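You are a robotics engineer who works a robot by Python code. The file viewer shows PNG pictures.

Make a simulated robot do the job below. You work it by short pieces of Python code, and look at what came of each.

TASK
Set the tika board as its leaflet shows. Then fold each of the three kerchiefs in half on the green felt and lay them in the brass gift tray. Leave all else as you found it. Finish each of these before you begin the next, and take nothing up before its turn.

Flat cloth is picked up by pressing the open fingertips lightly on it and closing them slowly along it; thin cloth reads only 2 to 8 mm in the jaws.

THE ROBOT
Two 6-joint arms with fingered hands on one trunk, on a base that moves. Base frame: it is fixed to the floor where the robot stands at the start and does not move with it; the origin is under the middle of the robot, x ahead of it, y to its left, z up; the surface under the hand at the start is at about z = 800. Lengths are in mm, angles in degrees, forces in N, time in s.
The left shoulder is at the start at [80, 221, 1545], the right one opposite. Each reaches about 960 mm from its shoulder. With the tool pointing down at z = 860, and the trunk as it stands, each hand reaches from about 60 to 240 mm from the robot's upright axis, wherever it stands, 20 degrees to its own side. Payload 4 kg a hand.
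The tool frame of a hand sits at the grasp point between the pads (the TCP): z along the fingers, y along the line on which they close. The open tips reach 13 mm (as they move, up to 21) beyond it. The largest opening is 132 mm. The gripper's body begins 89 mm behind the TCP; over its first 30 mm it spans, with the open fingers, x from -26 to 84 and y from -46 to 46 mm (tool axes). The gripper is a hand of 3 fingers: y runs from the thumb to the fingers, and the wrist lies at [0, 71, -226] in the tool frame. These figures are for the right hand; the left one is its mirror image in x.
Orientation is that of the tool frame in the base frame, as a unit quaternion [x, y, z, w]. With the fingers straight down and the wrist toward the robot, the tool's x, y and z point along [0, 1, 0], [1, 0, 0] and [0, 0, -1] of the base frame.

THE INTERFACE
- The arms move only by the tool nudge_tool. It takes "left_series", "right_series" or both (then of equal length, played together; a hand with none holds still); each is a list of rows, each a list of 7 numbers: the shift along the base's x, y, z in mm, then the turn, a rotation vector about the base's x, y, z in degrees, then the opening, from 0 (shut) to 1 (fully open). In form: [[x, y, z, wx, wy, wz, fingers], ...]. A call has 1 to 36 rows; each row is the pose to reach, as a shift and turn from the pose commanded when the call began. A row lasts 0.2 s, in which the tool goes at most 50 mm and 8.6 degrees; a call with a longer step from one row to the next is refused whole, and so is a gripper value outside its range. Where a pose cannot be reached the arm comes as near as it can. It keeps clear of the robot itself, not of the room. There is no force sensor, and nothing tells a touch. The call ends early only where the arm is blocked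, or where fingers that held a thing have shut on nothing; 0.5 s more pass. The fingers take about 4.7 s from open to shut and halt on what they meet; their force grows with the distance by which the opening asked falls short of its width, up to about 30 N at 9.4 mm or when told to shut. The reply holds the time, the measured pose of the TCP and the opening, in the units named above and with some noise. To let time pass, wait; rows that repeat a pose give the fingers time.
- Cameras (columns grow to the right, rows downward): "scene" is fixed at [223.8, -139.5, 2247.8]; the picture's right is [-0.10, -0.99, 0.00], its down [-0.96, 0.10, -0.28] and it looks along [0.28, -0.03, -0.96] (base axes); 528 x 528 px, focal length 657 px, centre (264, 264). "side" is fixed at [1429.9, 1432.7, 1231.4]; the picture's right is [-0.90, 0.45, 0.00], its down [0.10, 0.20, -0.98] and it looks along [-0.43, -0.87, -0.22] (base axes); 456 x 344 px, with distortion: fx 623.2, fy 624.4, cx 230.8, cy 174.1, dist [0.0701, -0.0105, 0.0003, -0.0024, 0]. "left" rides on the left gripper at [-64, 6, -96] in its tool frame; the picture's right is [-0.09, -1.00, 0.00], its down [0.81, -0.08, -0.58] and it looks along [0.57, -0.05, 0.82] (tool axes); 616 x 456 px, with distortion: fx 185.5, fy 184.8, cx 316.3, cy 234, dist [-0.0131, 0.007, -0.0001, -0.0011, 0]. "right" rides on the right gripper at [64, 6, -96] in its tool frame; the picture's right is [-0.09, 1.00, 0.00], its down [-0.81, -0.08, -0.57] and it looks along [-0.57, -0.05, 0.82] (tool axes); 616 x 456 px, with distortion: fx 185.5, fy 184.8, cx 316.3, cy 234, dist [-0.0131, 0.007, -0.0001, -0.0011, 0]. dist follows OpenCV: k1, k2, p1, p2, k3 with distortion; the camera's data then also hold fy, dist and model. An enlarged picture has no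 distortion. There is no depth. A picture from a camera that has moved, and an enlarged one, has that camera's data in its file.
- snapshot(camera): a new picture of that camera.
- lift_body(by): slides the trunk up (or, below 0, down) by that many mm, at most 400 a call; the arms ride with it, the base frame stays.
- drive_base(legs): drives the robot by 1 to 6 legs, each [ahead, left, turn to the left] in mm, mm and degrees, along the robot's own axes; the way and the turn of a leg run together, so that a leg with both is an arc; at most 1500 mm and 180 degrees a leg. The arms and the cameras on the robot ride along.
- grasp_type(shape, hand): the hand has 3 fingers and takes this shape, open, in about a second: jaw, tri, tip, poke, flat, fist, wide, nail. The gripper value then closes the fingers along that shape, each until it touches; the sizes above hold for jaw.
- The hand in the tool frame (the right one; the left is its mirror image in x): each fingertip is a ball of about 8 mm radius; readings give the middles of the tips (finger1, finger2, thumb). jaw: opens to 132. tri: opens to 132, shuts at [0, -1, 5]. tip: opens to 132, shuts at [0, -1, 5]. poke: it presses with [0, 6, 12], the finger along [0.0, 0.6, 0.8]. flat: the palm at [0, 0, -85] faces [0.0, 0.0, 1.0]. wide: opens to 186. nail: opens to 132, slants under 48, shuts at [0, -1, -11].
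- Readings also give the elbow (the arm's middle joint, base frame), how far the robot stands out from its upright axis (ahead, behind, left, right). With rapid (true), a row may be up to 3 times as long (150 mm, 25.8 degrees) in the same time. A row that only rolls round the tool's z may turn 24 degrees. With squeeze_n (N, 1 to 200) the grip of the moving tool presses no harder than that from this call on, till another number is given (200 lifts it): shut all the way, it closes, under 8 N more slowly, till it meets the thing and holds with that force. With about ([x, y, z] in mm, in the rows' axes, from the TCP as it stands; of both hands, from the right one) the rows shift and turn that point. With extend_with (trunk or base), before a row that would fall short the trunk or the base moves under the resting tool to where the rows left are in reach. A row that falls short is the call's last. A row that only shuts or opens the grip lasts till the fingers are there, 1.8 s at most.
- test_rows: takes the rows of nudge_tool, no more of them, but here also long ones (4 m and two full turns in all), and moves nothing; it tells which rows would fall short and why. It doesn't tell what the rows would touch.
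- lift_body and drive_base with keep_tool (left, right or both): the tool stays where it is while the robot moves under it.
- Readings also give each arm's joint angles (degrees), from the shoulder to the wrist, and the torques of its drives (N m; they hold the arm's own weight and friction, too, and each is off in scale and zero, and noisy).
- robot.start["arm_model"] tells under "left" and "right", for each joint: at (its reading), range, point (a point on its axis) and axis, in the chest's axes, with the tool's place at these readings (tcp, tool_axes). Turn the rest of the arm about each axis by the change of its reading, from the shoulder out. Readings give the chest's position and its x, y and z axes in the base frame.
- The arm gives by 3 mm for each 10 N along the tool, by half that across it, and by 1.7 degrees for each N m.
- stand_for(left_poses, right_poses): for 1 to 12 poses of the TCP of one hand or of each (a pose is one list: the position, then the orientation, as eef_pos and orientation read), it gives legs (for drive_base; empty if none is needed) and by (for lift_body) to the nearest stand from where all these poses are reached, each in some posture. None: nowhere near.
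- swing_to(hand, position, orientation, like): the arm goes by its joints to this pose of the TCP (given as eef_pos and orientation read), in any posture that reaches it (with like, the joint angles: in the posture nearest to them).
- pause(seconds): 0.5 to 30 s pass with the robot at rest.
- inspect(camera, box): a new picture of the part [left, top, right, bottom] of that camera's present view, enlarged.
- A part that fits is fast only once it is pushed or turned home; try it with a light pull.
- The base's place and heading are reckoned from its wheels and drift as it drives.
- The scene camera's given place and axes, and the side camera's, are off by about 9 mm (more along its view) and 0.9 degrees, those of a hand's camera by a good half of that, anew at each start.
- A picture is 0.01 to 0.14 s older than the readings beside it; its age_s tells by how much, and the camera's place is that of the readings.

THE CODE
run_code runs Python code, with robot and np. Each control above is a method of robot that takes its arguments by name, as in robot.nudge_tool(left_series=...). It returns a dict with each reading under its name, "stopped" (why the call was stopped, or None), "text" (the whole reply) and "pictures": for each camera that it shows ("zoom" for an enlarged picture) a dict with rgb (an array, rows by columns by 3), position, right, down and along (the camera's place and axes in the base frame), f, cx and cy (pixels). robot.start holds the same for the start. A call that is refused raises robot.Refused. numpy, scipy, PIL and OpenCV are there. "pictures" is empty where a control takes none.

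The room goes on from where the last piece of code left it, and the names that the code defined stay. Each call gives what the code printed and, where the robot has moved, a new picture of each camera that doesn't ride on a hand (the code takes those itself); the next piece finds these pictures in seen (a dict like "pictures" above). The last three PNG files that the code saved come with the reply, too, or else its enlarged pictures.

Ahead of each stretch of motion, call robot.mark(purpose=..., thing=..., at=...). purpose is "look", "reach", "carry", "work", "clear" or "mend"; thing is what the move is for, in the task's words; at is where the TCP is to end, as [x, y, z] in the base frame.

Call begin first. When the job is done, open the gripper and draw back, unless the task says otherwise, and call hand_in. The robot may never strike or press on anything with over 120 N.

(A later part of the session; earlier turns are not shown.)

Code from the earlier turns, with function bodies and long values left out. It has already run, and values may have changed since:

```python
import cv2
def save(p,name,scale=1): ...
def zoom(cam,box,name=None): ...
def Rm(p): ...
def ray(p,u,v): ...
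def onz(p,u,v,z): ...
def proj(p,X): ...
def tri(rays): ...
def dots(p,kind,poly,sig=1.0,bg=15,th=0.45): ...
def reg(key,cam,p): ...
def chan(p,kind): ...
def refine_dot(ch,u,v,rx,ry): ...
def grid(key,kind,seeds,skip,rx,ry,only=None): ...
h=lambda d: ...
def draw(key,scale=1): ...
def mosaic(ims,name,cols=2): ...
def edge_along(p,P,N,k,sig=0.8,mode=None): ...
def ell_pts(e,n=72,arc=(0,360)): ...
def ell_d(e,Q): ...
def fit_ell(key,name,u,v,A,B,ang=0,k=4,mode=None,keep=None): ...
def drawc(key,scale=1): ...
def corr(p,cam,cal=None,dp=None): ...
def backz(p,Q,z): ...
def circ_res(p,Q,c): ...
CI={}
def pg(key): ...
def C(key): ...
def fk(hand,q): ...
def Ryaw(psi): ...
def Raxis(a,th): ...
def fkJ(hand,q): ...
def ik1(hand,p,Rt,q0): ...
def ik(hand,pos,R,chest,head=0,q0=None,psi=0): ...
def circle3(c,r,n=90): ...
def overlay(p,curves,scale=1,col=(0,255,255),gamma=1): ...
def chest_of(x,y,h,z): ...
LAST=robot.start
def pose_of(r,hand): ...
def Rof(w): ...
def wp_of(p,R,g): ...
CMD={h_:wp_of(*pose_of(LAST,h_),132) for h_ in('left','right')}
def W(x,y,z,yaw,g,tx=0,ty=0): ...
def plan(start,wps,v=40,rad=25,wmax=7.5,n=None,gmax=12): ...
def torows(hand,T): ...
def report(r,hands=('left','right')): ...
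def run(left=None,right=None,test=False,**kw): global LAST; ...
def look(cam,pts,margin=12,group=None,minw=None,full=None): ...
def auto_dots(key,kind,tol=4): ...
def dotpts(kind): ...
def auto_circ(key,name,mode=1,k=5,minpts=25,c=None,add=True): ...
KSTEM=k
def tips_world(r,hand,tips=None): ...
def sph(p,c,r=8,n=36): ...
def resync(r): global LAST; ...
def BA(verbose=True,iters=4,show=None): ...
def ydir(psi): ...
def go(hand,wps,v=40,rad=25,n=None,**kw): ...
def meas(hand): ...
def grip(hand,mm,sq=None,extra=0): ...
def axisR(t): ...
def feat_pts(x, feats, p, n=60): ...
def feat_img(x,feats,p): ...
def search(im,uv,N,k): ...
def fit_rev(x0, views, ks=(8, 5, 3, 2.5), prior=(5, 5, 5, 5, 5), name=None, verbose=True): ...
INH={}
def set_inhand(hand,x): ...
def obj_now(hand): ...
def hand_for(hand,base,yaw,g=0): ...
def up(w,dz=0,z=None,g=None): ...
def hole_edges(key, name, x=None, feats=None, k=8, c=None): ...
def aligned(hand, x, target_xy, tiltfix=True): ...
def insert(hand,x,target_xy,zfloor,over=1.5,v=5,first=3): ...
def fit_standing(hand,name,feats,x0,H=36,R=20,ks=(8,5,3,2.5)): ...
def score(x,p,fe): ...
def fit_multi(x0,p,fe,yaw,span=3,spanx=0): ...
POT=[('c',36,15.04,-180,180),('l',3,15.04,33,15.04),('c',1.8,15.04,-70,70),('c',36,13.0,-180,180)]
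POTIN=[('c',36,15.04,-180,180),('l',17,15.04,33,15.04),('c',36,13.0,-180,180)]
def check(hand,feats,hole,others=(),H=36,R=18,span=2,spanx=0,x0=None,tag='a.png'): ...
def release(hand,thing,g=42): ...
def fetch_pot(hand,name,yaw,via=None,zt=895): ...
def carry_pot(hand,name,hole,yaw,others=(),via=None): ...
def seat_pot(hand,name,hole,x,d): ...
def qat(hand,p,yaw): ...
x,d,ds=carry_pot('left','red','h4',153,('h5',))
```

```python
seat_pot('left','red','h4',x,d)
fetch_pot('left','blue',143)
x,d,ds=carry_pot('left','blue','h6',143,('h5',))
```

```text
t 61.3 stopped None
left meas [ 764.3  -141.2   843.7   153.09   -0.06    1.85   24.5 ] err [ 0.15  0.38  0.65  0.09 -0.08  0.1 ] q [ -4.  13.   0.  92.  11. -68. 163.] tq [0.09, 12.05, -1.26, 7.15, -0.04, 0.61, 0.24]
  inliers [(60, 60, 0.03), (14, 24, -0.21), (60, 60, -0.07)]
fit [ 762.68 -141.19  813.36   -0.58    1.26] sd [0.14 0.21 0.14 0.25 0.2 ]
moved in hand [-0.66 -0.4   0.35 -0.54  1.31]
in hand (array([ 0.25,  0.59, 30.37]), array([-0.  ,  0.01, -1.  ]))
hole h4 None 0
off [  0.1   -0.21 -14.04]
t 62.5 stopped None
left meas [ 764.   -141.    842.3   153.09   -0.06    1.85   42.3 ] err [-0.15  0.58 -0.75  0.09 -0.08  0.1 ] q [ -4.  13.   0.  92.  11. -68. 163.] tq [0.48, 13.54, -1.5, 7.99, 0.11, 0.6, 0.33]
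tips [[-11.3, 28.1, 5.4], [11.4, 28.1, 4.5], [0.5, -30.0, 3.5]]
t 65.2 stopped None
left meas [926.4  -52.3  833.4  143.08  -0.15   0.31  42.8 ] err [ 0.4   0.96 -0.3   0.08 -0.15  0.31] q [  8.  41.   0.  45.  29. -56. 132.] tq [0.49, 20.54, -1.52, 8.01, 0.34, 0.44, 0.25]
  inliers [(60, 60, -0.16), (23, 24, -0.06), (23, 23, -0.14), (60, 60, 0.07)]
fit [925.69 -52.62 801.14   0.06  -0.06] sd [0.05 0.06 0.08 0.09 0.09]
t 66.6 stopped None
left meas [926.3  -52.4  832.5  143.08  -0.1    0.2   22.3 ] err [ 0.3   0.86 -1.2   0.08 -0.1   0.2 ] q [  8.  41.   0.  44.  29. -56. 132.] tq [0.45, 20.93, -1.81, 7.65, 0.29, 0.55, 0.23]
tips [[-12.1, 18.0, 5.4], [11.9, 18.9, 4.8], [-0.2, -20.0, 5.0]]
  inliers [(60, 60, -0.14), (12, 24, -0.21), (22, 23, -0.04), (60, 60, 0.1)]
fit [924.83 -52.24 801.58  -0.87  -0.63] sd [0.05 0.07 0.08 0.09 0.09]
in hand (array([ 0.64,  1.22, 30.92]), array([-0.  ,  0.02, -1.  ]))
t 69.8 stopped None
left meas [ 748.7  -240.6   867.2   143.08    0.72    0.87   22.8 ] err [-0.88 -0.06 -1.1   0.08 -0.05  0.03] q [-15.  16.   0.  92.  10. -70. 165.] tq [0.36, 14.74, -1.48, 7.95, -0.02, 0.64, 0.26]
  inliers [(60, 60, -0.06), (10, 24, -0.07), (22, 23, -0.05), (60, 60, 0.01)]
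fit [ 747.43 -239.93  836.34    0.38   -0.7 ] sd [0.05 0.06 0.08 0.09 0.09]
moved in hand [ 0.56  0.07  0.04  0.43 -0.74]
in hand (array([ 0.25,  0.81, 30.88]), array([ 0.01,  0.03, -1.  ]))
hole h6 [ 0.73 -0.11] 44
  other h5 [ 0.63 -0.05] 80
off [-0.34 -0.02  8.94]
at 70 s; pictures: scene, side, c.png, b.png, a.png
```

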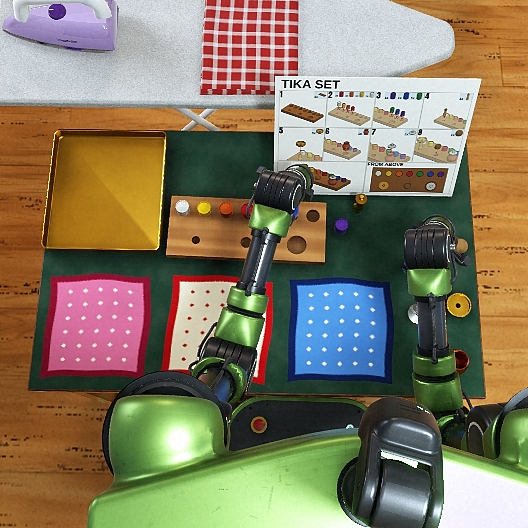

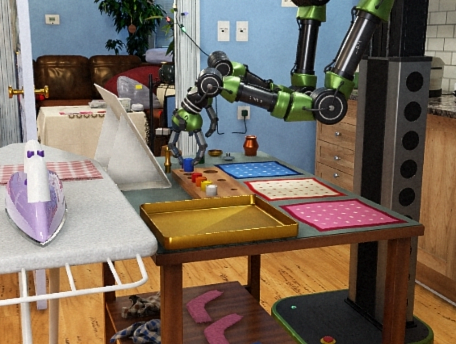

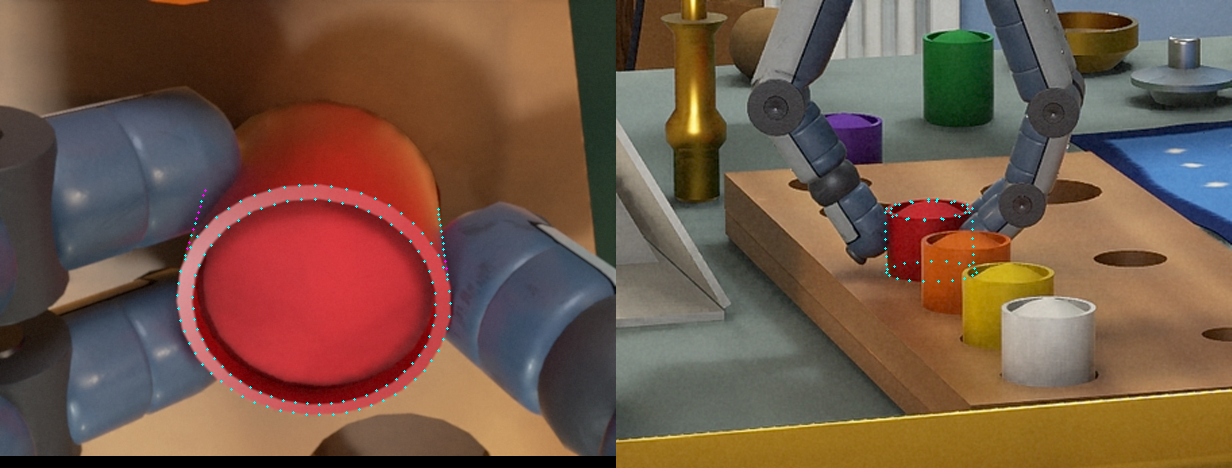

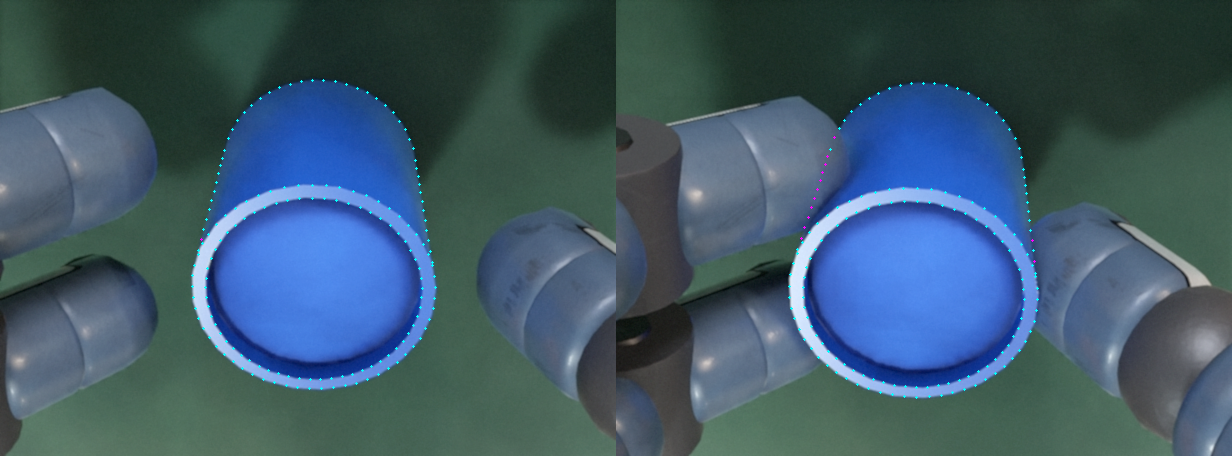

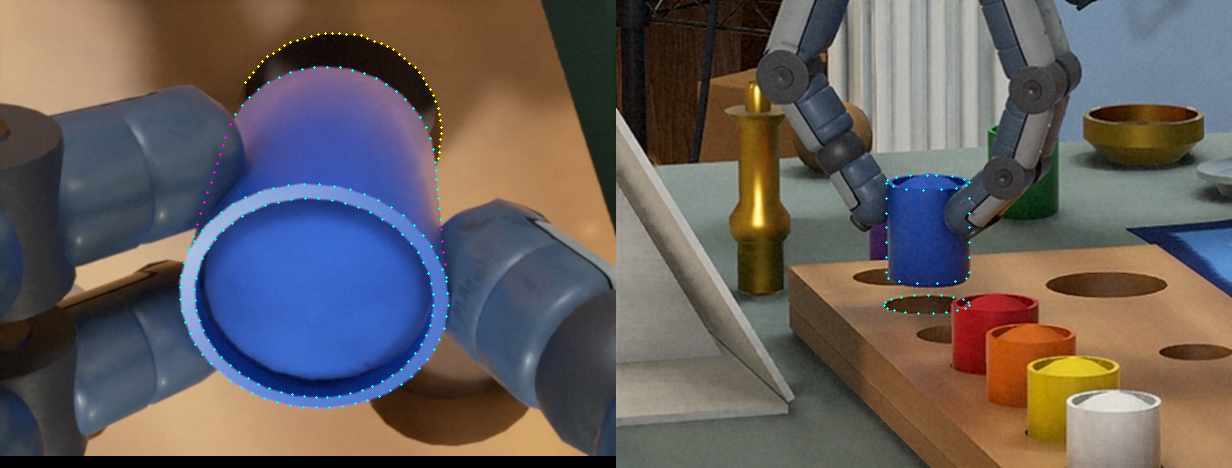

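```python
seat_pot('left','blue','h6',x,d)
robot.mark(purpose='clear',thing='blue colour pot',at=[610,190,930])
go('left',[up(CMD['left'],z=905),W(610,190,930,150,42)],v=44,rad=30)
print([qat('right',[*CI['h5'][:2],z],168) for z in(903,845)],[qat('right',[*CI['h7'][:2],z],165) for z in(903,845)])
fetch_pot('right','green',140)
x,d,ds=carry_pot('right','green','h5',168,('hn',))
```

```text
t 71.7 stopped None
left meas [ 750.6  -239.9   843.9   143.13    0.26    1.54   23.5 ] err [-0.42  0.54  0.16  0.13 -0.14 -0.  ] q [-14.  16.   0.  88.  11. -66. 164.] tq [0.5, 13.48, -1.53, 7.59, 0.0, 0.64, 0.24]
  inliers [(60, 60, -0.04), (12, 24, -0.34), (60, 60, -0.05)]
fit [ 748.76 -239.51  813.23    0.07    0.81] sd [0.13 0.19 0.13 0.22 0.17]
moved in hand [-0.22 -0.03  0.17  0.15  0.85]
in hand (array([ 0.41,  0.97, 30.71]), array([ 0.  ,  0.01, -1.  ]))
hole h6 None 0
off [  0.99   0.4  -14.18]
t 72.9 stopped None
left meas [ 750.5  -240.2   842.8   143.13    0.31    1.69   41.8 ] err [-0.52  0.24 -0.94  0.13 -0.08  0.15] q [-14.  16.   0.  88.  11. -66. 164.] tq [0.47, 13.88, -1.44, 8.27, 0.1, 0.57, 0.29]
tips [[-11.9, 27.9, 4.8], [12.2, 29.1, 5.3], [-0.4, -30.5, 3.8]]
t 77.2 stopped None
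left meas [610.5  190.   928.6  150.1   -0.27   0.24  42.2 ] err [ 0.5   0.   -1.4   0.1  -0.27  0.24] q [  47.    5.    0.  116.   38. -102.  125.] tq [0.3, 9.53, -1.95, 7.82, 0.38, 0.3, 0.26]
[(array([ -37.,   31.,    0.,   74.,  -26.,  -74., -138.]), np.float64(0.0)), (array([ -37.,   30.,    0.,   65.,  -28.,  -66., -133.]), np.float64(0.0))] [(array([ -29.,   22.,    0.,   87.,  -23.,  -77., -145.]), np.float64(0.0)), (array([ -29.,   21.,    0.,   80.,  -24.,  -69., -141.]), np.float64(0.0))]
t 78.7 stopped None
right meas [ 601.2  -497.    832.6   139.9    -0.05    0.1    42.7 ] err [ 0.25  0.87 -1.1  -0.1  -0.05  0.1 ] q [  -9.   -4.    0.  110.  -26.  -75. -139.] tq [0.67, 7.47, -1.51, 8.64, -0.53, 0.41, 0.06]
  inliers [(60, 60, 0.04), (23, 24, 0.06), (23, 23, 0.08), (59, 60, 0.04)]
fit [ 599.29 -496.14  801.34   -0.04   -0.02] sd [0.06 0.06 0.08 0.09 0.09]
t 80.4 stopped None
right meas [ 601.1  -497.    833.2   139.9    -0.05    0.1    23.6 ] err [ 0.15  0.87 -0.5  -0.1  -0.05  0.1 ] q [  -9.   -4.    0.  110.  -26.  -75. -139.] tq [0.03, 7.29, -0.81, 8.83, -0.51, 0.4, 0.13]
tips [[12.0, 20.8, 5.5], [-11.6, 20.6, 5.6], [-0.3, -17.7, 3.2]]
  inliers [(60, 60, -0.02), (15, 24, 0.14), (23, 23, -0.07), (60, 60, -0.01)]
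fit [ 598.36 -495.46  801.87   -1.76   -2.01] sd [0.06 0.06 0.08 0.09 0.09]
in hand (array([ 0.53,  3.06, 31.34]), array([ 0.  ,  0.05, -1.  ]))
t 84.9 stopped None
right meas [ 760.1  -190.5   868.2   167.89    0.43    2.56   23.6 ] err [ 0.34  0.35 -0.36 -0.11 -0.08 -0.11] q [ -36.   32.    0.   67.  -25.  -71. -136.] tq [0.84, 18.22, -0.63, 8.91, -0.49, 0.31, 0.09]
  inliers [(60, 60, 0.08), (15, 24, 0.09), (22, 23, -0.07), (59, 60, -0.09)]
fit [ 755.38 -189.44  836.91    1.      2.12] sd [0.05 0.06 0.08 0.08 0.09]
moved in hand [-0.22  0.7  -0.12  1.09  2.23]
in hand (array([-0.11,  3.42, 31.47]), array([ 0.01,  0.01, -1.  ]))
hole h5 [-0.21  0.04] 46
  other hn None 0
off [0.18 1.01 9.51]
at 85 s; pictures: scene, side, c.png, b.png, a.png
```

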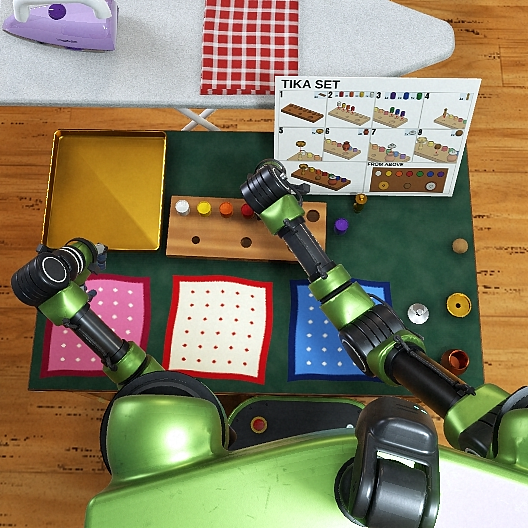

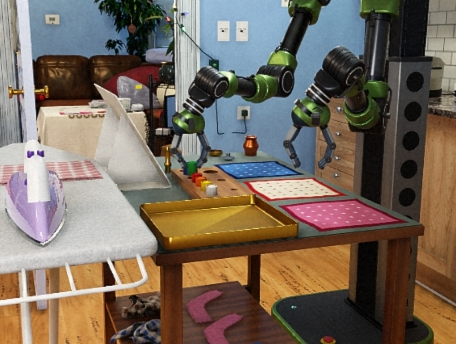

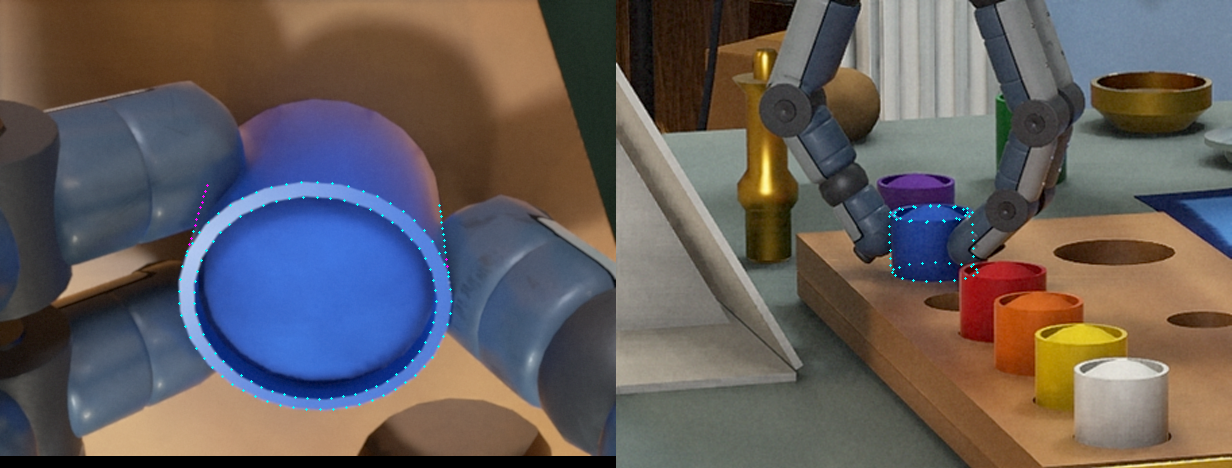

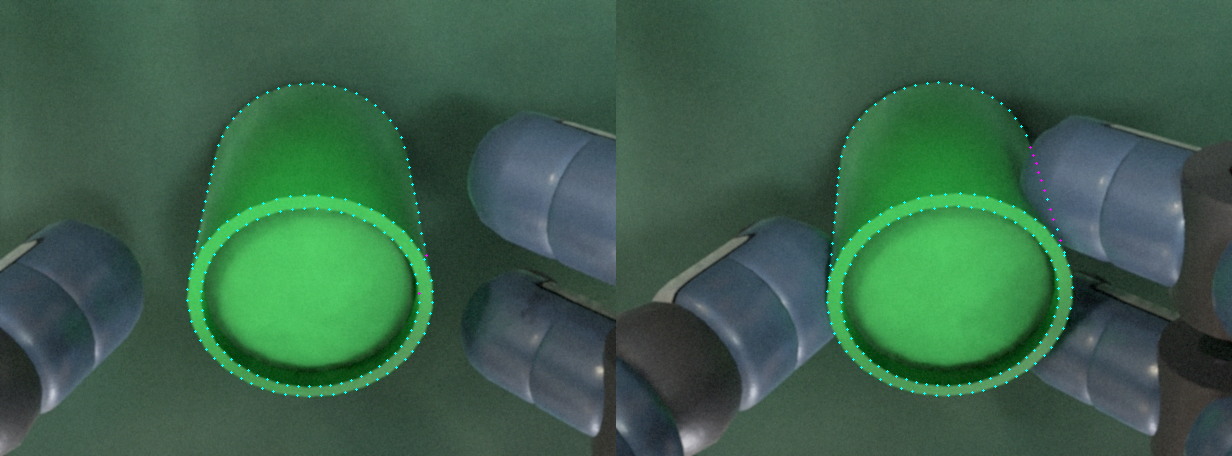

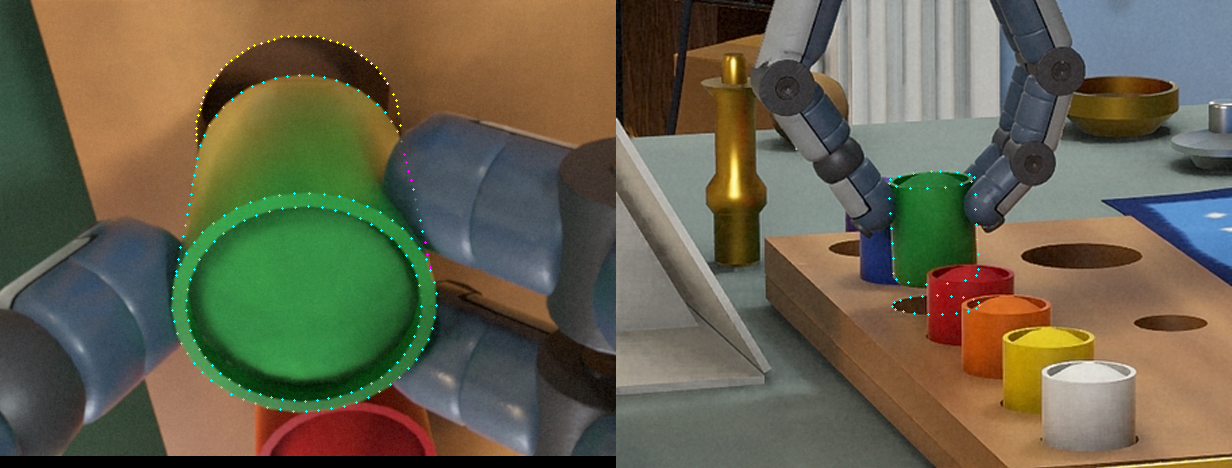

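```python
seat_pot('right','green','h5',x,d)
print(qat('right',[*CI['purple'][:2],890],174),qat('right',[*CI['purple'][:2],832],174))
fetch_pot('right','purple',174)
w=hand_for('right',CI['h7'][:3]+[0,0,10],170);w[4:6]*=.6;w[:3]=CI['h7'][:3]+[0,0,10]-Rof(w)@INH['right'][0]
robot.mark(purpose='carry',thing='purple colour pot',at=list(w[:3]-[0,0,24]))
go('right',[up(CMD['right'],z=882),up(w,z=882),w],v=25,rad=16)
x,d,ds=check('right',POT,'h7',())
```

```text
t 87.0 stopped None
right meas [ 758.3  -191.2   844.4   167.91   -0.43    0.53   23.6 ] err [ 0.09  0.06  0.78 -0.09  0.05 -0.02] q [ -37.   31.    0.   65.  -28.  -67. -134.] tq [-0.36, 17.24, -0.32, 7.96, -0.48, 0.38, 0.17]
  inliers [(60, 60, 0.05), (17, 24, 0.01), (59, 60, -0.03)]
fit [ 754.71 -190.76  813.32    0.07    0.03] sd [0.12 0.18 0.12 0.19 0.18]
moved in hand [ 0.02 -0.14  0.37 -0.07 -0.06]
in hand (array([ 0.03,  3.37, 31.11]), array([ 0.01,  0.01, -1.  ]))
hole h5 [-0.13 -0.12] 18
off [ -0.48  -0.31 -14.09]
t 88.2 stopped None
right meas [ 758.   -191.3   843.    167.91   -0.43    0.53   41.3 ] err [-0.21 -0.04 -0.62 -0.09  0.05 -0.02] q [ -37.   30.    0.   65.  -28.  -67. -134.] tq [0.01, 18.18, -1.04, 8.88, -0.52, 0.33, 0.11]
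tips [[12.1, 29.2, 5.3], [-12.1, 28.5, 5.1], [-0.4, -30.2, 4.6]]
(array([ -22.,   14.,    0.,   98.,  -13.,  -74., -160.]), np.float64(0.0)) (array([ -22.,   12.,    0.,   90.,  -14.,  -65., -158.]), np.float64(0.0))
t 90.9 stopped None
right meas [ 712.6  -351.3   833.3   174.     -0.09   -0.08   41.5 ] err [ 0.1  -0.09 -0.4  -0.   -0.09 -0.08] q [ -22.   12.    0.   91.  -14.  -65. -158.] tq [-0.42, 12.71, -0.82, 8.81, -0.35, 0.5, 0.23]
  inliers [(60, 60, -0.08), (24, 24, -0.05), (23, 23, 0.08), (59, 60, 0.16)]
fit [ 709.93 -350.64  801.41   -0.09   -0.05] sd [0.05 0.07 0.09 0.09 0.09]
t 92.8 stopped None
right meas [ 712.7  -351.2   833.2   174.     -0.09   -0.24   23.8 ] err [ 0.2   0.01 -0.5  -0.   -0.09 -0.24] q [ -22.   12.    0.   91.  -14.  -65. -158.] tq [0.15, 12.62, -1.34, 8.66, -0.31, 0.51, 0.18]
tips [[11.2, 20.6, 4.9], [-11.2, 20.5, 4.6], [-0.2, -18.8, 3.2]]
  inliers [(60, 60, -0.05), (15, 24, -0.06), (22, 23, -0.01), (58, 60, 0.09)]
fit [ 710.7  -350.35  801.91    0.26   -1.79] sd [0.06 0.07 0.08 0.09 0.11]
in hand (array([-0.67,  2.22, 31.28]), array([ 0.01,  0.03, -1.  ]))
t 95.0 stopped None
right meas [ 742.8  -290.2   868.6   170.18   -0.      0.89   23.5 ] err [-0.15  0.14 -0.05  0.18  0.14 -0.05] q [ -28.   21.    0.   84.  -20.  -71. -149.] tq [0.22, 15.37, -0.95, 8.32, -0.32, 0.47, 0.11]
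  inliers [(57, 60, 0.06), (13, 24, -0.05), (22, 23, 0.0), (59, 60, -0.03)]
fit [ 740.12 -289.59  837.1    -0.29   -0.73] sd [0.05 0.06 0.08 0.08 0.1 ]
moved in hand [-0.13 -0.43 -0.26 -0.53 -0.05]
in hand (array([-0.23,  2.26, 31.54]), array([-0.  ,  0.03, -1.  ]))
hole h7 [-0.13 -0.07] 45
off [-0.25 -0.22  9.7 ]
at 95 s; pictures: scene, side, c.png, b.png, a.png
```

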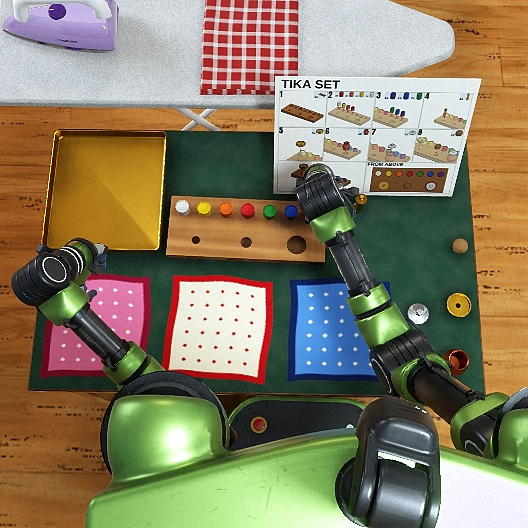

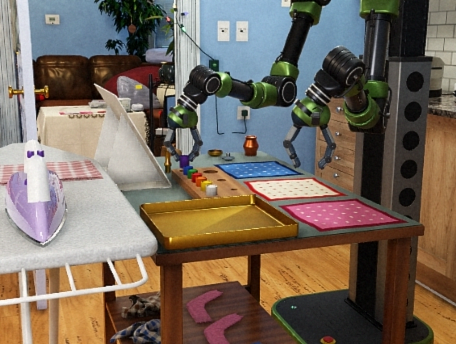

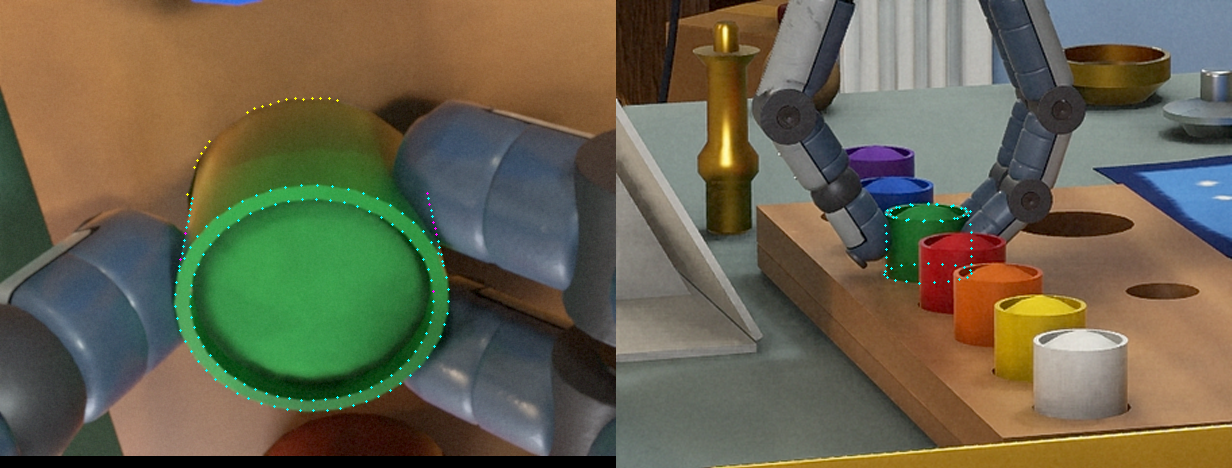

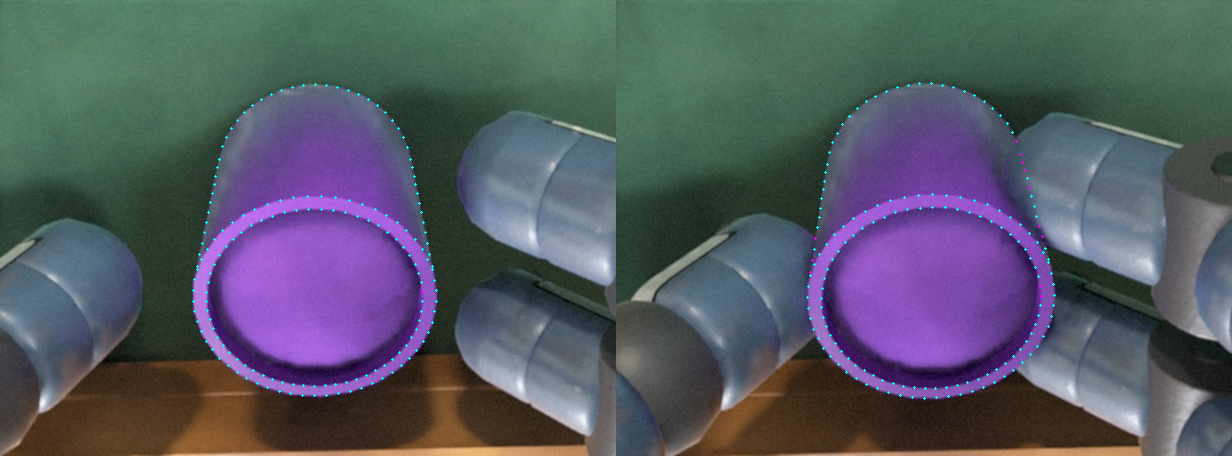

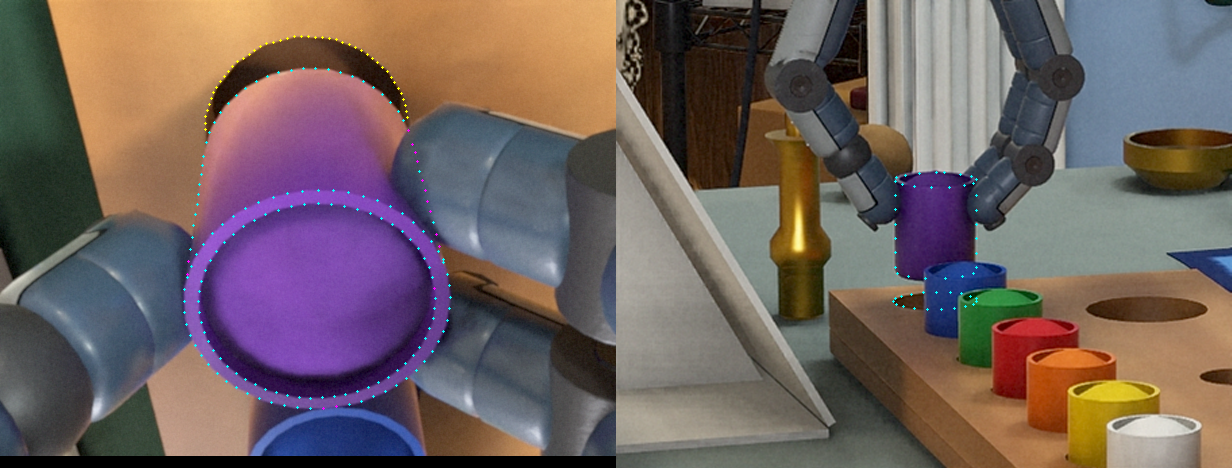

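```python
seat_pot('right','purple','h7',x,d)
STEM=[('c',72,13,-180,180),('l',37,8,65,8),('l',2,9,20,9),('l',74,5,80.5,5),('l',24.5,12,28,12)]
xs=np.array([753.3,-395.5,801.4,0,0])
pts=np.vstack([circle3(xs[:3],14),circle3(xs[:3]+[0,0,84],14)])
k=look('side',pts,1,minw=40);k2=look('scene',pts,1,minw=44)
xs,ims=fit_rev(xs,[(C('side_stem'),STEM,1),(C(KSTEM),STEM[:1]+STEM[4:],1),(C('r_stem'),STEM[:2]+STEM[3:],1)],ks=(6,4,3,2.5),prior=(5,5,5,.2,.2))
mosaic(ims,'a.png',3)
```

```text
t 97.0 stopped None
right meas [ 743.6  -289.8   844.5   170.18   -0.04    1.47   23.5 ] err [ 0.14  0.55  1.19  0.18 -0.18 -0.21] q [ -28.   21.    0.   80.  -20.  -68. -148.] tq [0.26, 14.48, -0.41, 7.6, -0.21, 0.49, 0.12]
  inliers [(60, 60, 0.02), (16, 24, 0.14), (59, 60, -0.01)]
fit [ 740.56 -288.87  813.14   -0.02   -0.05] sd [0.1  0.19 0.12 0.2  0.17]
moved in hand [-0.04  0.34  0.12  0.29  0.11]
in hand (array([-0.55,  2.36, 31.42]), array([ 0.  ,  0.03, -1.  ]))
hole h7 [0.07 0.07] 24
off [  0.2    0.5  -14.26]
t 98.2 stopped None
right meas [ 743.3  -290.    842.6   170.18   -0.04    1.47   41.1 ] err [-0.16  0.35 -0.71  0.18 -0.18 -0.21] q [ -28.   21.    0.   80.  -20.  -68. -148.] tq [0.09, 15.32, -0.79, 8.42, -0.43, 0.45, 0.08]
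tips [[12.5, 28.8, 5.0], [-11.7, 28.8, 4.1], [-0.4, -29.7, 3.8]]
  inliers [(54, 60, 0.06), (20, 24, 0.23), (24, 24, -0.03), (17, 24, 0.02), (24, 24, 0.0)]
  inliers [(59, 60, -0.01), (24, 24, 0.08)]
  inliers [(51, 60, 0.12), (16, 24, -0.36), (17, 24, 0.3), (23, 24, -0.02)]
fit [ 753.69 -396.77  801.45    0.13   -0.13] sd [0.08 0.09 0.05 0.09 0.08]
at 98 s; pictures: scene, side, c.png, a.png
```

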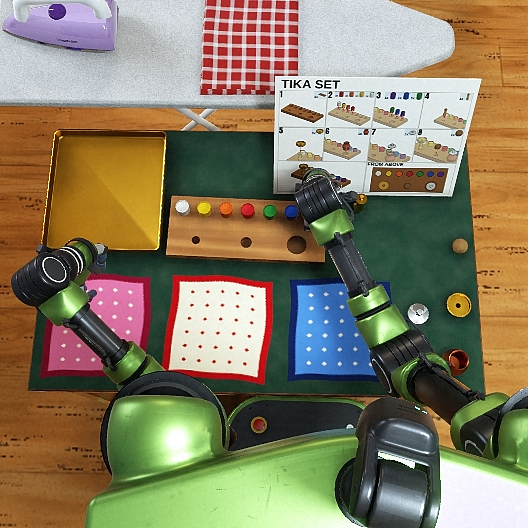

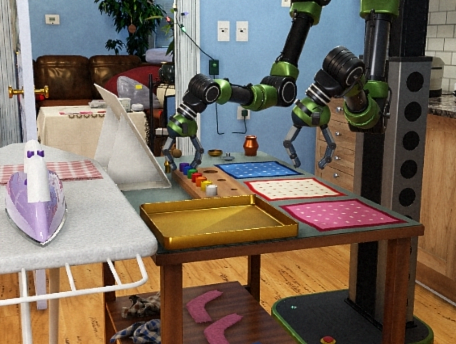

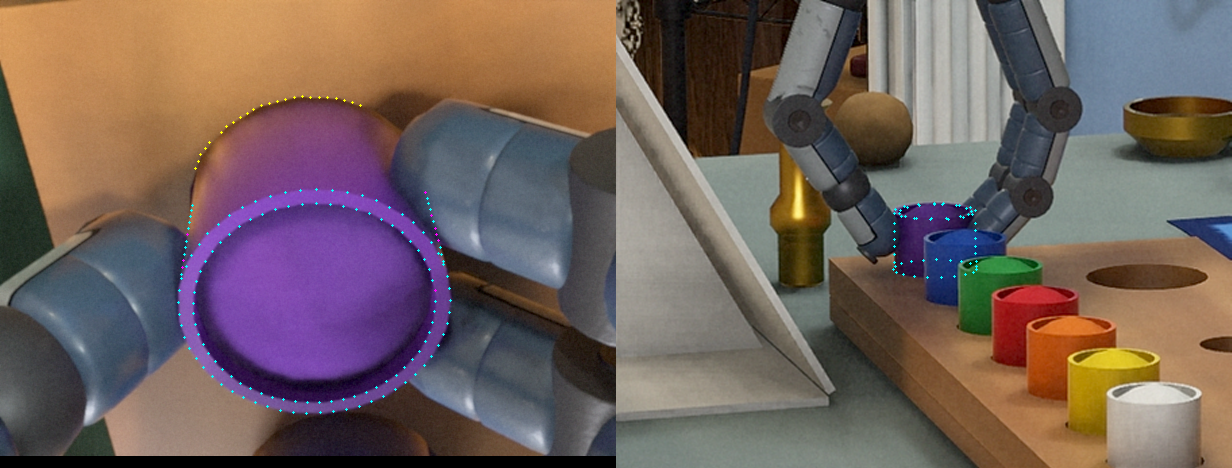

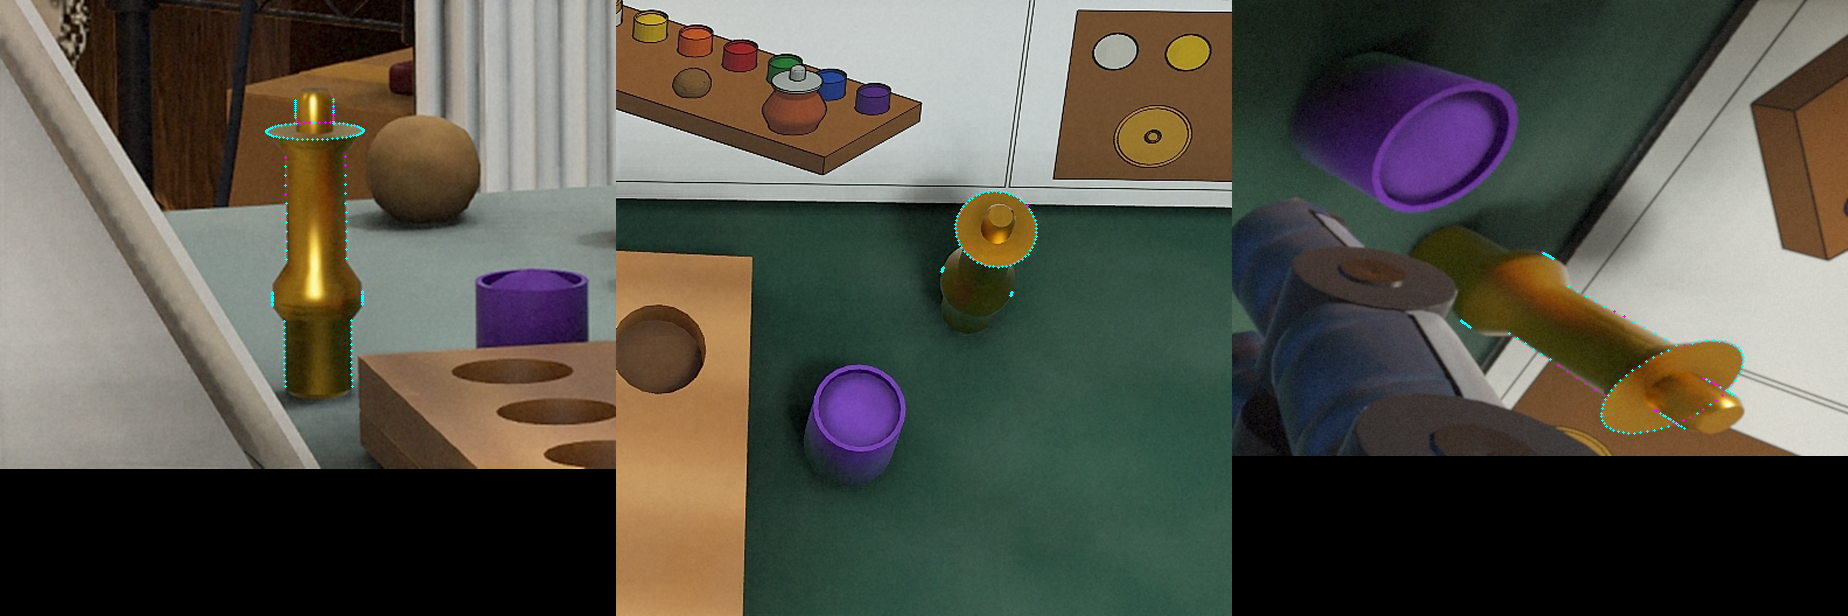

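```python
STEM=[('c',72,13,-180,180),('l',37,8,62,8),('l',2,9,14,9),('l',74,5,80.5,5),('c',24.5,12,-80,80),('c',1.5,9,-70,70)]
xs[3:]=0;c=np.array([753.6,-396.7])-3.0*ydir(160)
robot.mark(purpose='reach',thing='lamp stem',at=[*c,857])
go('right',[up(CMD['right'],z=915),W(*c,915,160,42),W(*c,858,160,38)],v=30,rad=15)
def stem_pts(x): return np.vstack([circle3(x[:3],14),circle3(x[:3]+axisR(x[3:5])[:,2]*84,14)])
k=look('right',stem_pts(xs),8);x,im0=fit_rev(xs,[(C(k),STEM,1)],ks=(6,4,3,2.5))
m=meas('right');print('in tool',Rof(m).T@(x[:3]-m[:3]))
mosaic(im0,'a.png',1)
```

```text
t 101.0 stopped None
right meas [ 756.4  -397.9   857.8   160.21    0.13   -0.19   37.6 ] err [-0.02 -0.17 -0.2   0.21  0.13 -0.19] q [ -17.   19.    0.   86.  -20.  -69. -149.] tq [0.78, 14.24, -0.71, 7.93, -0.43, 0.5, 0.05]
  inliers [(54, 60, -0.07), (17, 24, -0.07), (12, 24, -0.22), (24, 24, -0.03), (12, 26, -0.39), (23, 23, 0.07)]
fit [ 753.51 -396.95  801.77    0.09   -0.11] sd [0.07 0.09 0.13 0.07 0.06]
in tool [ 0.27  3.17 56.02]
at 101 s; pictures: scene, side, a.png
```

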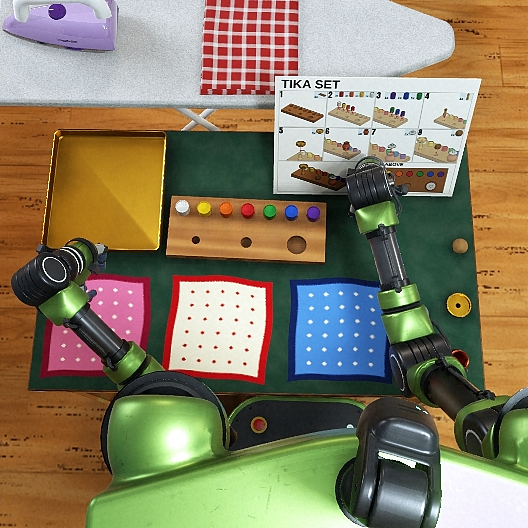

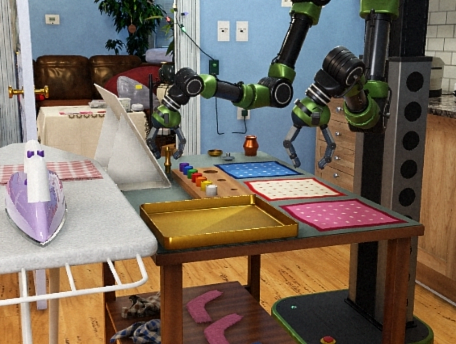

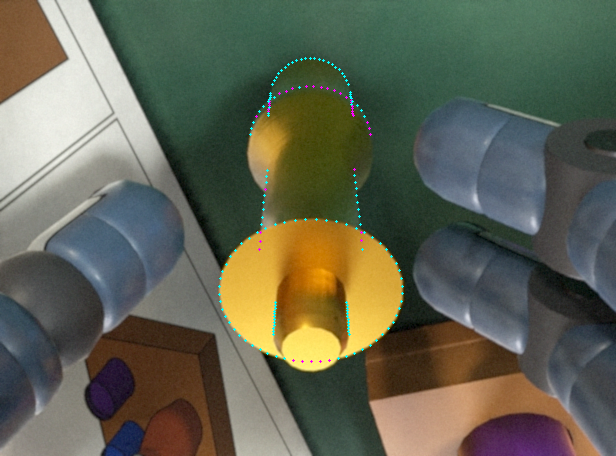

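```python
def fit_grid(x0,views,yaw,sy=(-2,0,2),ty=(-4,-2,0,2,4),tx=(0,),pivot=50):
    best=None;yd=ydir(yaw);xd=ydir(yaw+90)
    for s_ in sy:
      for t_ in ty:
        for u_ in tx:
            lean=t_*yd+u_*xd;x=x0.copy();x[3]+=-lean[1];x[4]+=lean[0];x[:2]+=s_*yd-np.radians(lean)*pivot
            x,_=fit_rev(x,views,ks=(7,4,3,2.5),verbose=False);sc=sum(score(x,v[0],v[1]) for v in views)
            if best is None or sc>best[0]: best=(sc,x)
    return fit_rev(best[1],views,ks=(3,2.5,2.5))
STEM=[('c',72,13,-180,180),('l',37,8,60,8),('c',1.5,9,-85,85),('l',74,5,80.5,5),('c',24.5,12,-100,100),('c',83.5,4,-180,180)]
STEMS=[('c',72,13,-100,100),('l',37,8,44,8),('l',2,9,20,9),('l',74,5,80.5,5),('l',24.5,12,28,12)]
grip('right',0,sq=12)
k=look('right',stem_pts(xs),8);k2=look('side',stem_pts(xs),2,minw=50)
x,ims=fit_grid(x,[(C(k),STEM,1),(C(k2),STEMS,1)],160);set_inhand('right',x);mosaic(ims,'a.png')
```

```text
t 103.3 stopped None
right meas [ 756.4  -398.    857.2   160.21    0.13   -0.19    8.  ] err [-0.02 -0.27 -0.8   0.21  0.13 -0.19] q [ -17.   19.    0.   86.  -20.  -69. -149.] tq [0.23, 14.77, -0.96, 9.38, -0.45, 0.56, 0.16]
tips [[12.5, 11.7, 5.2], [-12.2, 11.6, 3.8], [0.1, -9.2, 3.5]]
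  inliers [(52, 60, -0.43), (9, 24, 0.06), (24, 28, 0.0), (24, 24, -0.14), (11, 33, 0.45), (25, 60, -0.15)]
  inliers [(29, 33, 0.04), (22, 24, 0.1), (24, 24, 0.13), (20, 24, 0.37), (24, 24, 0.2)]
fit [ 754.3  -396.8   802.01   -1.1    -3.25] sd [0.06 0.1  0.09 0.08 0.05]
in hand (array([-0.23,  2.51, 55.18]), array([-0.  ,  0.06, -1.  ]))
at 103 s; pictures: scene, side, a.png
```

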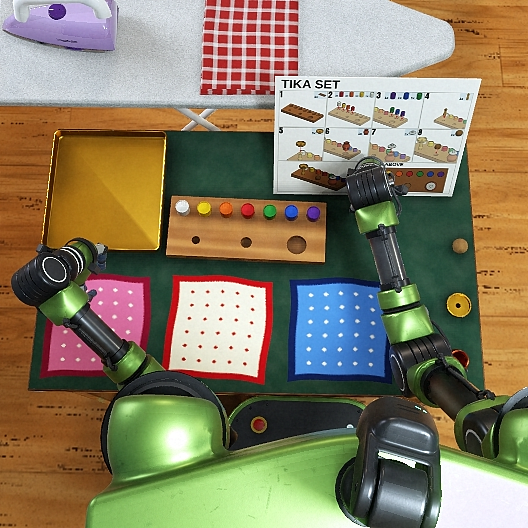

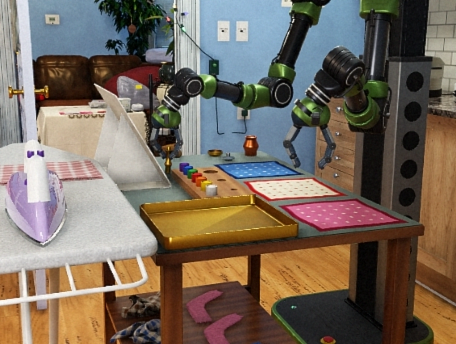

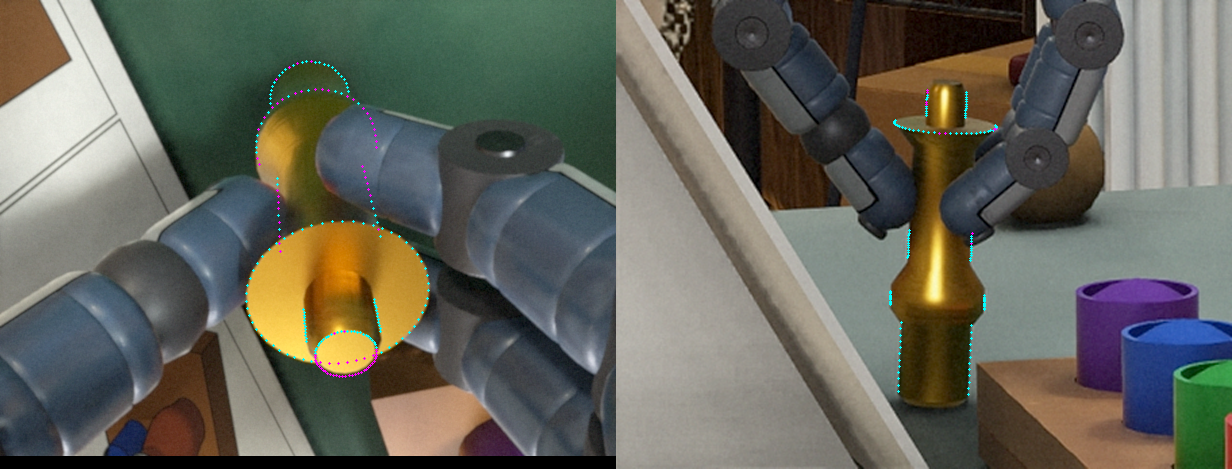

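```python
STEM[5]=('c',83.2,3.8,-180,180)
def check2(hand,feats,sfeats,hole,ptsf,ty=(-4,-2,0,2,4),tx=(0,),sy=(-2,0,2),pivot=50,tag='a.png',holefit=True):
    x0=obj_now(hand);hc=CI[hole];P=np.vstack([ptsf(x0),circle3(hc,hc[3])])
    k=look(hand,P,8);k2=look('side',P,2,minw=50);views=[(C(k),feats,1)]+([(C(k2),sfeats,1)] if sfeats else [])
    x,ims=fit_grid(x0,views,CMD[hand][3],sy=sy,ty=ty,tx=tx,pivot=pivot);print('moved in hand',x-x0);set_inhand(hand,x);d=None
    if not sfeats: ims.append(overlay(C(k2),[feat_pts(x,feats,C(k2),30)[0][::2]],1.35,gamma=.75))
    if holefit:
        d,Q=hole_edges(k,hole,k=6);print('hole',hole,d,len(Q))
        for u,v in Q: cv2.circle(ims[0],(int(u),int(v)),1,(255,255,0),-1)
    mosaic(ims,tag);print('off',x[:3]-hc[:3]);return x,d,k,k2
w=hand_for('right',CI['hs'][:3]+[0,0,11],168)
robot.mark(purpose='carry',thing='lamp stem',at=list(w[:3]-[0,0,25]))
mid=(up(w,z=925)+up(CMD['right'],z=925))/2;mid[0]=700
go('right',[up(CMD['right'],z=928),mid,up(w,z=922),w],v=38,rad=[28,100,20])
x,d,k,k2=check2('right',STEM,STEMS,'hs',stem_pts)
for o in('hn',):
    ko=look('right',circle3(CI[o],CI[o][3]),8);do,Qo=hole_edges(ko,o);print('  other',o,do,len(Qo))
```

```text
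t 107.2 stopped None
right meas [714.4  -17.7  892.8  168.14   0.91   3.25   7.1 ] err [ 0.5   0.38 -0.56  0.14  0.1   0.04] q [ -52.   47.    0.   45.  -31.  -72. -119.] tq [0.23, 23.6, -0.79, 8.92, -0.66, 0.4, 0.21]
  inliers [(44, 60, -0.09), (5, 24, -0.29), (11, 28, -0.16), (24, 24, 0.17), (18, 33, 0.47), (56, 60, 0.27)]
  inliers [(28, 33, -0.03), (22, 24, 0.63), (23, 24, -0.07), (12, 24, 0.82), (22, 24, 0.61)]
fit [709.51 -16.47 837.53  -0.52  -0.24] sd [0.09 0.11 0.07 0.08 0.07]
moved in hand [ 0.64 -0.39 -0.33 -0.63 -0.28]
in hand (array([ 0.01,  1.79, 55.47]), array([-0.01,  0.06, -1.  ]))
hole hs [-0.27 -0.05] 53
off [ 1.1   0.09 10.12]
  other hn [-0.31  0.09] 35
at 107 s; pictures: scene, side, a.png
```

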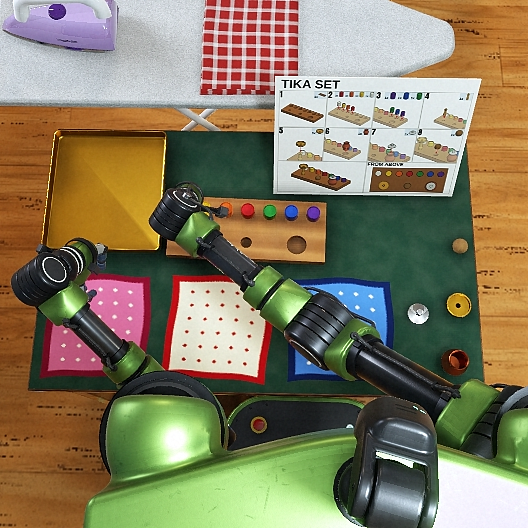

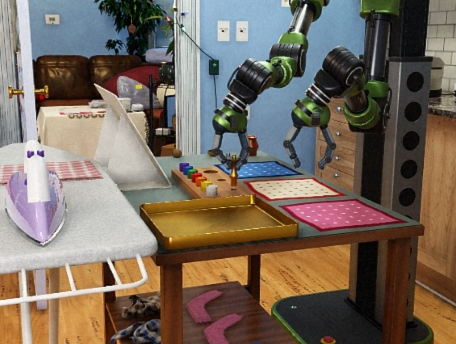

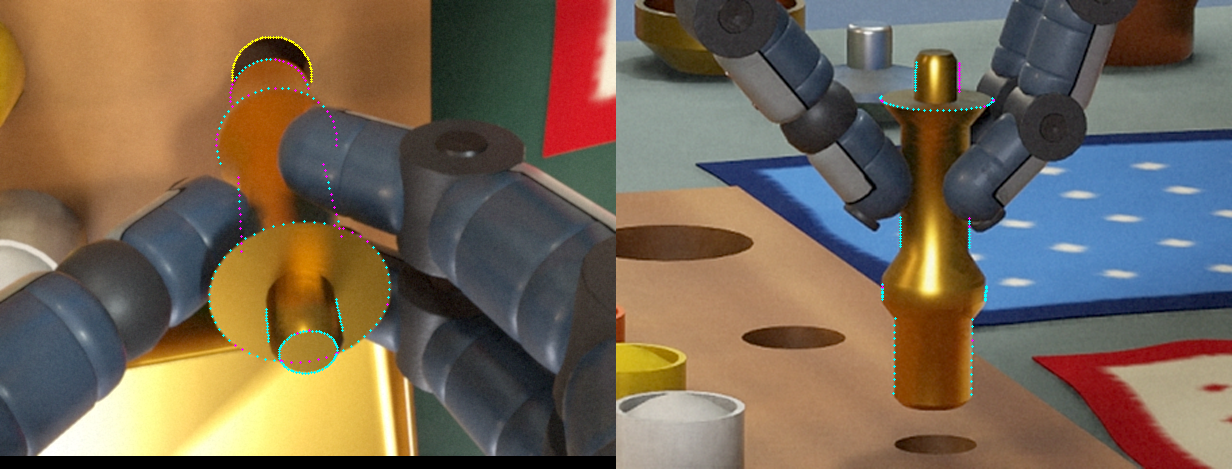

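```python
p=C(k);p['position']=p['position']-np.r_[d,0]
xa,_=fit_rev(x,[(p,STEM,1)],ks=(4,3,2.5));xb,ims=fit_rev(x,[(p,STEM,1),(C(k2),STEMS,1)],ks=(4,3,2.5))
print(auto_circ(k2,'hs',1,3,add=False))
print('off hand',xa[:3]-CI['hs'][:3],'both',xb[:3]-CI['hs'][:3]);mosaic(ims,'a.png')
```

```text
inliers [(46, 60, -0.4), (9, 24, 0.11), (27, 28, -0.13), (24, 24, -0.13), (13, 33, 0.31), (57, 60, 0.1)]
fit [709.27 -16.4  837.28  -0.67   0.12] sd [0.08 0.09 0.17 0.08 0.06]
  inliers [(47, 60, -0.03), (8, 24, 0.17), (26, 28, -0.05), (24, 24, 0.06), (13, 33, 0.51), (56, 60, 0.25)]
  inliers [(32, 33, 0.02), (22, 24, 0.26), (23, 24, 0.02), (24, 24, 0.52), (22, 24, 0.46)]
fit [709.39 -16.54 837.57  -0.58   0.03] sd [0.06 0.08 0.06 0.06 0.05]
(66, array([0.25, 0.22]))
off hand [0.87 0.15 9.87] both [ 0.98  0.02 10.16]
at 107 s; pictures: a.png
```

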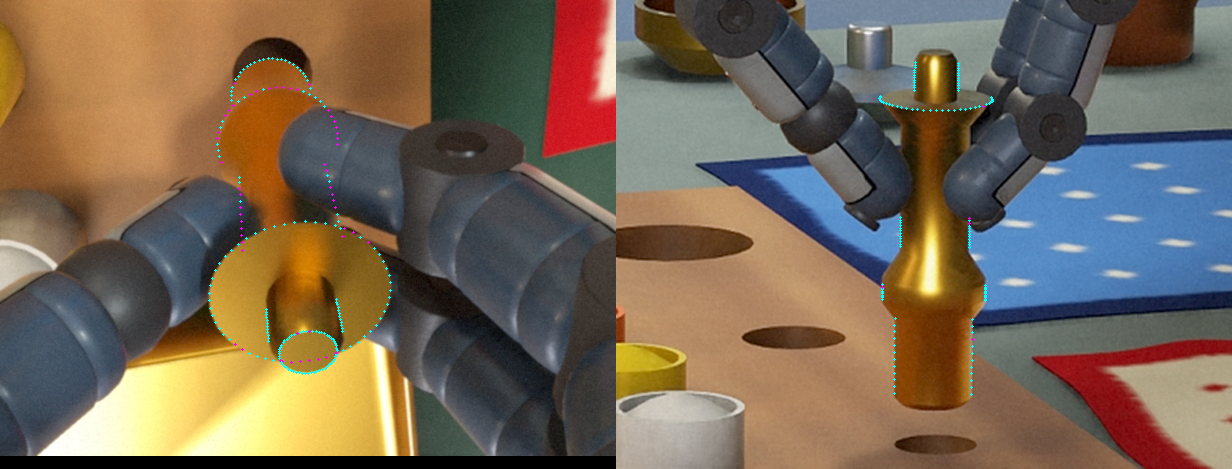

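```python
set_inhand('right',xb)
insert('right',xb,CI['hs'][:2]+[-.1,-.15],813.3,over=2,v=4.5)
STEMI=[f for i,f in enumerate(STEM) if i!=2];STEMSI=[STEMS[0],STEMS[1],('l',16,9,20,9),STEMS[3],STEMS[4]]
x,d,k,k2=check2('right',STEMI,STEMSI,'hs',stem_pts,holefit=False)
```

```text
in hand (array([ 0.11,  1.89, 55.44]), array([-0.01,  0.06, -1.  ]))
t 109.2 stopped None
right meas [713.3  -18.1  868.3  168.14   1.39   3.2    7.5 ] err [0.51 0.71 1.23 0.14 0.01 0.02] q [ -52.   47.    0.   40.  -32.  -68. -116.] tq [-0.03, 21.39, -1.19, 7.52, -0.48, 0.15, 0.25]
  inliers [(36, 60, 0.04), (6, 24, 0.17), (24, 24, 0.07), (15, 33, -0.1), (59, 60, -0.12)]
  inliers [(23, 33, -0.1), (21, 24, 0.67), (22, 24, -0.08), (0, 24, None), (14, 24, -0.02)]
fit [708.53 -17.38 813.52  -0.73  -0.35] sd [0.1  0.17 0.08 0.13 0.08]
moved in hand [ 0.19 -0.9   0.45 -0.64 -0.33]
in hand (array([ 0.95,  1.55, 54.96]), array([-0.02,  0.07, -1.  ]))
off [  0.12  -0.82 -13.89]
at 109 s; pictures: scene, side, a.png
```

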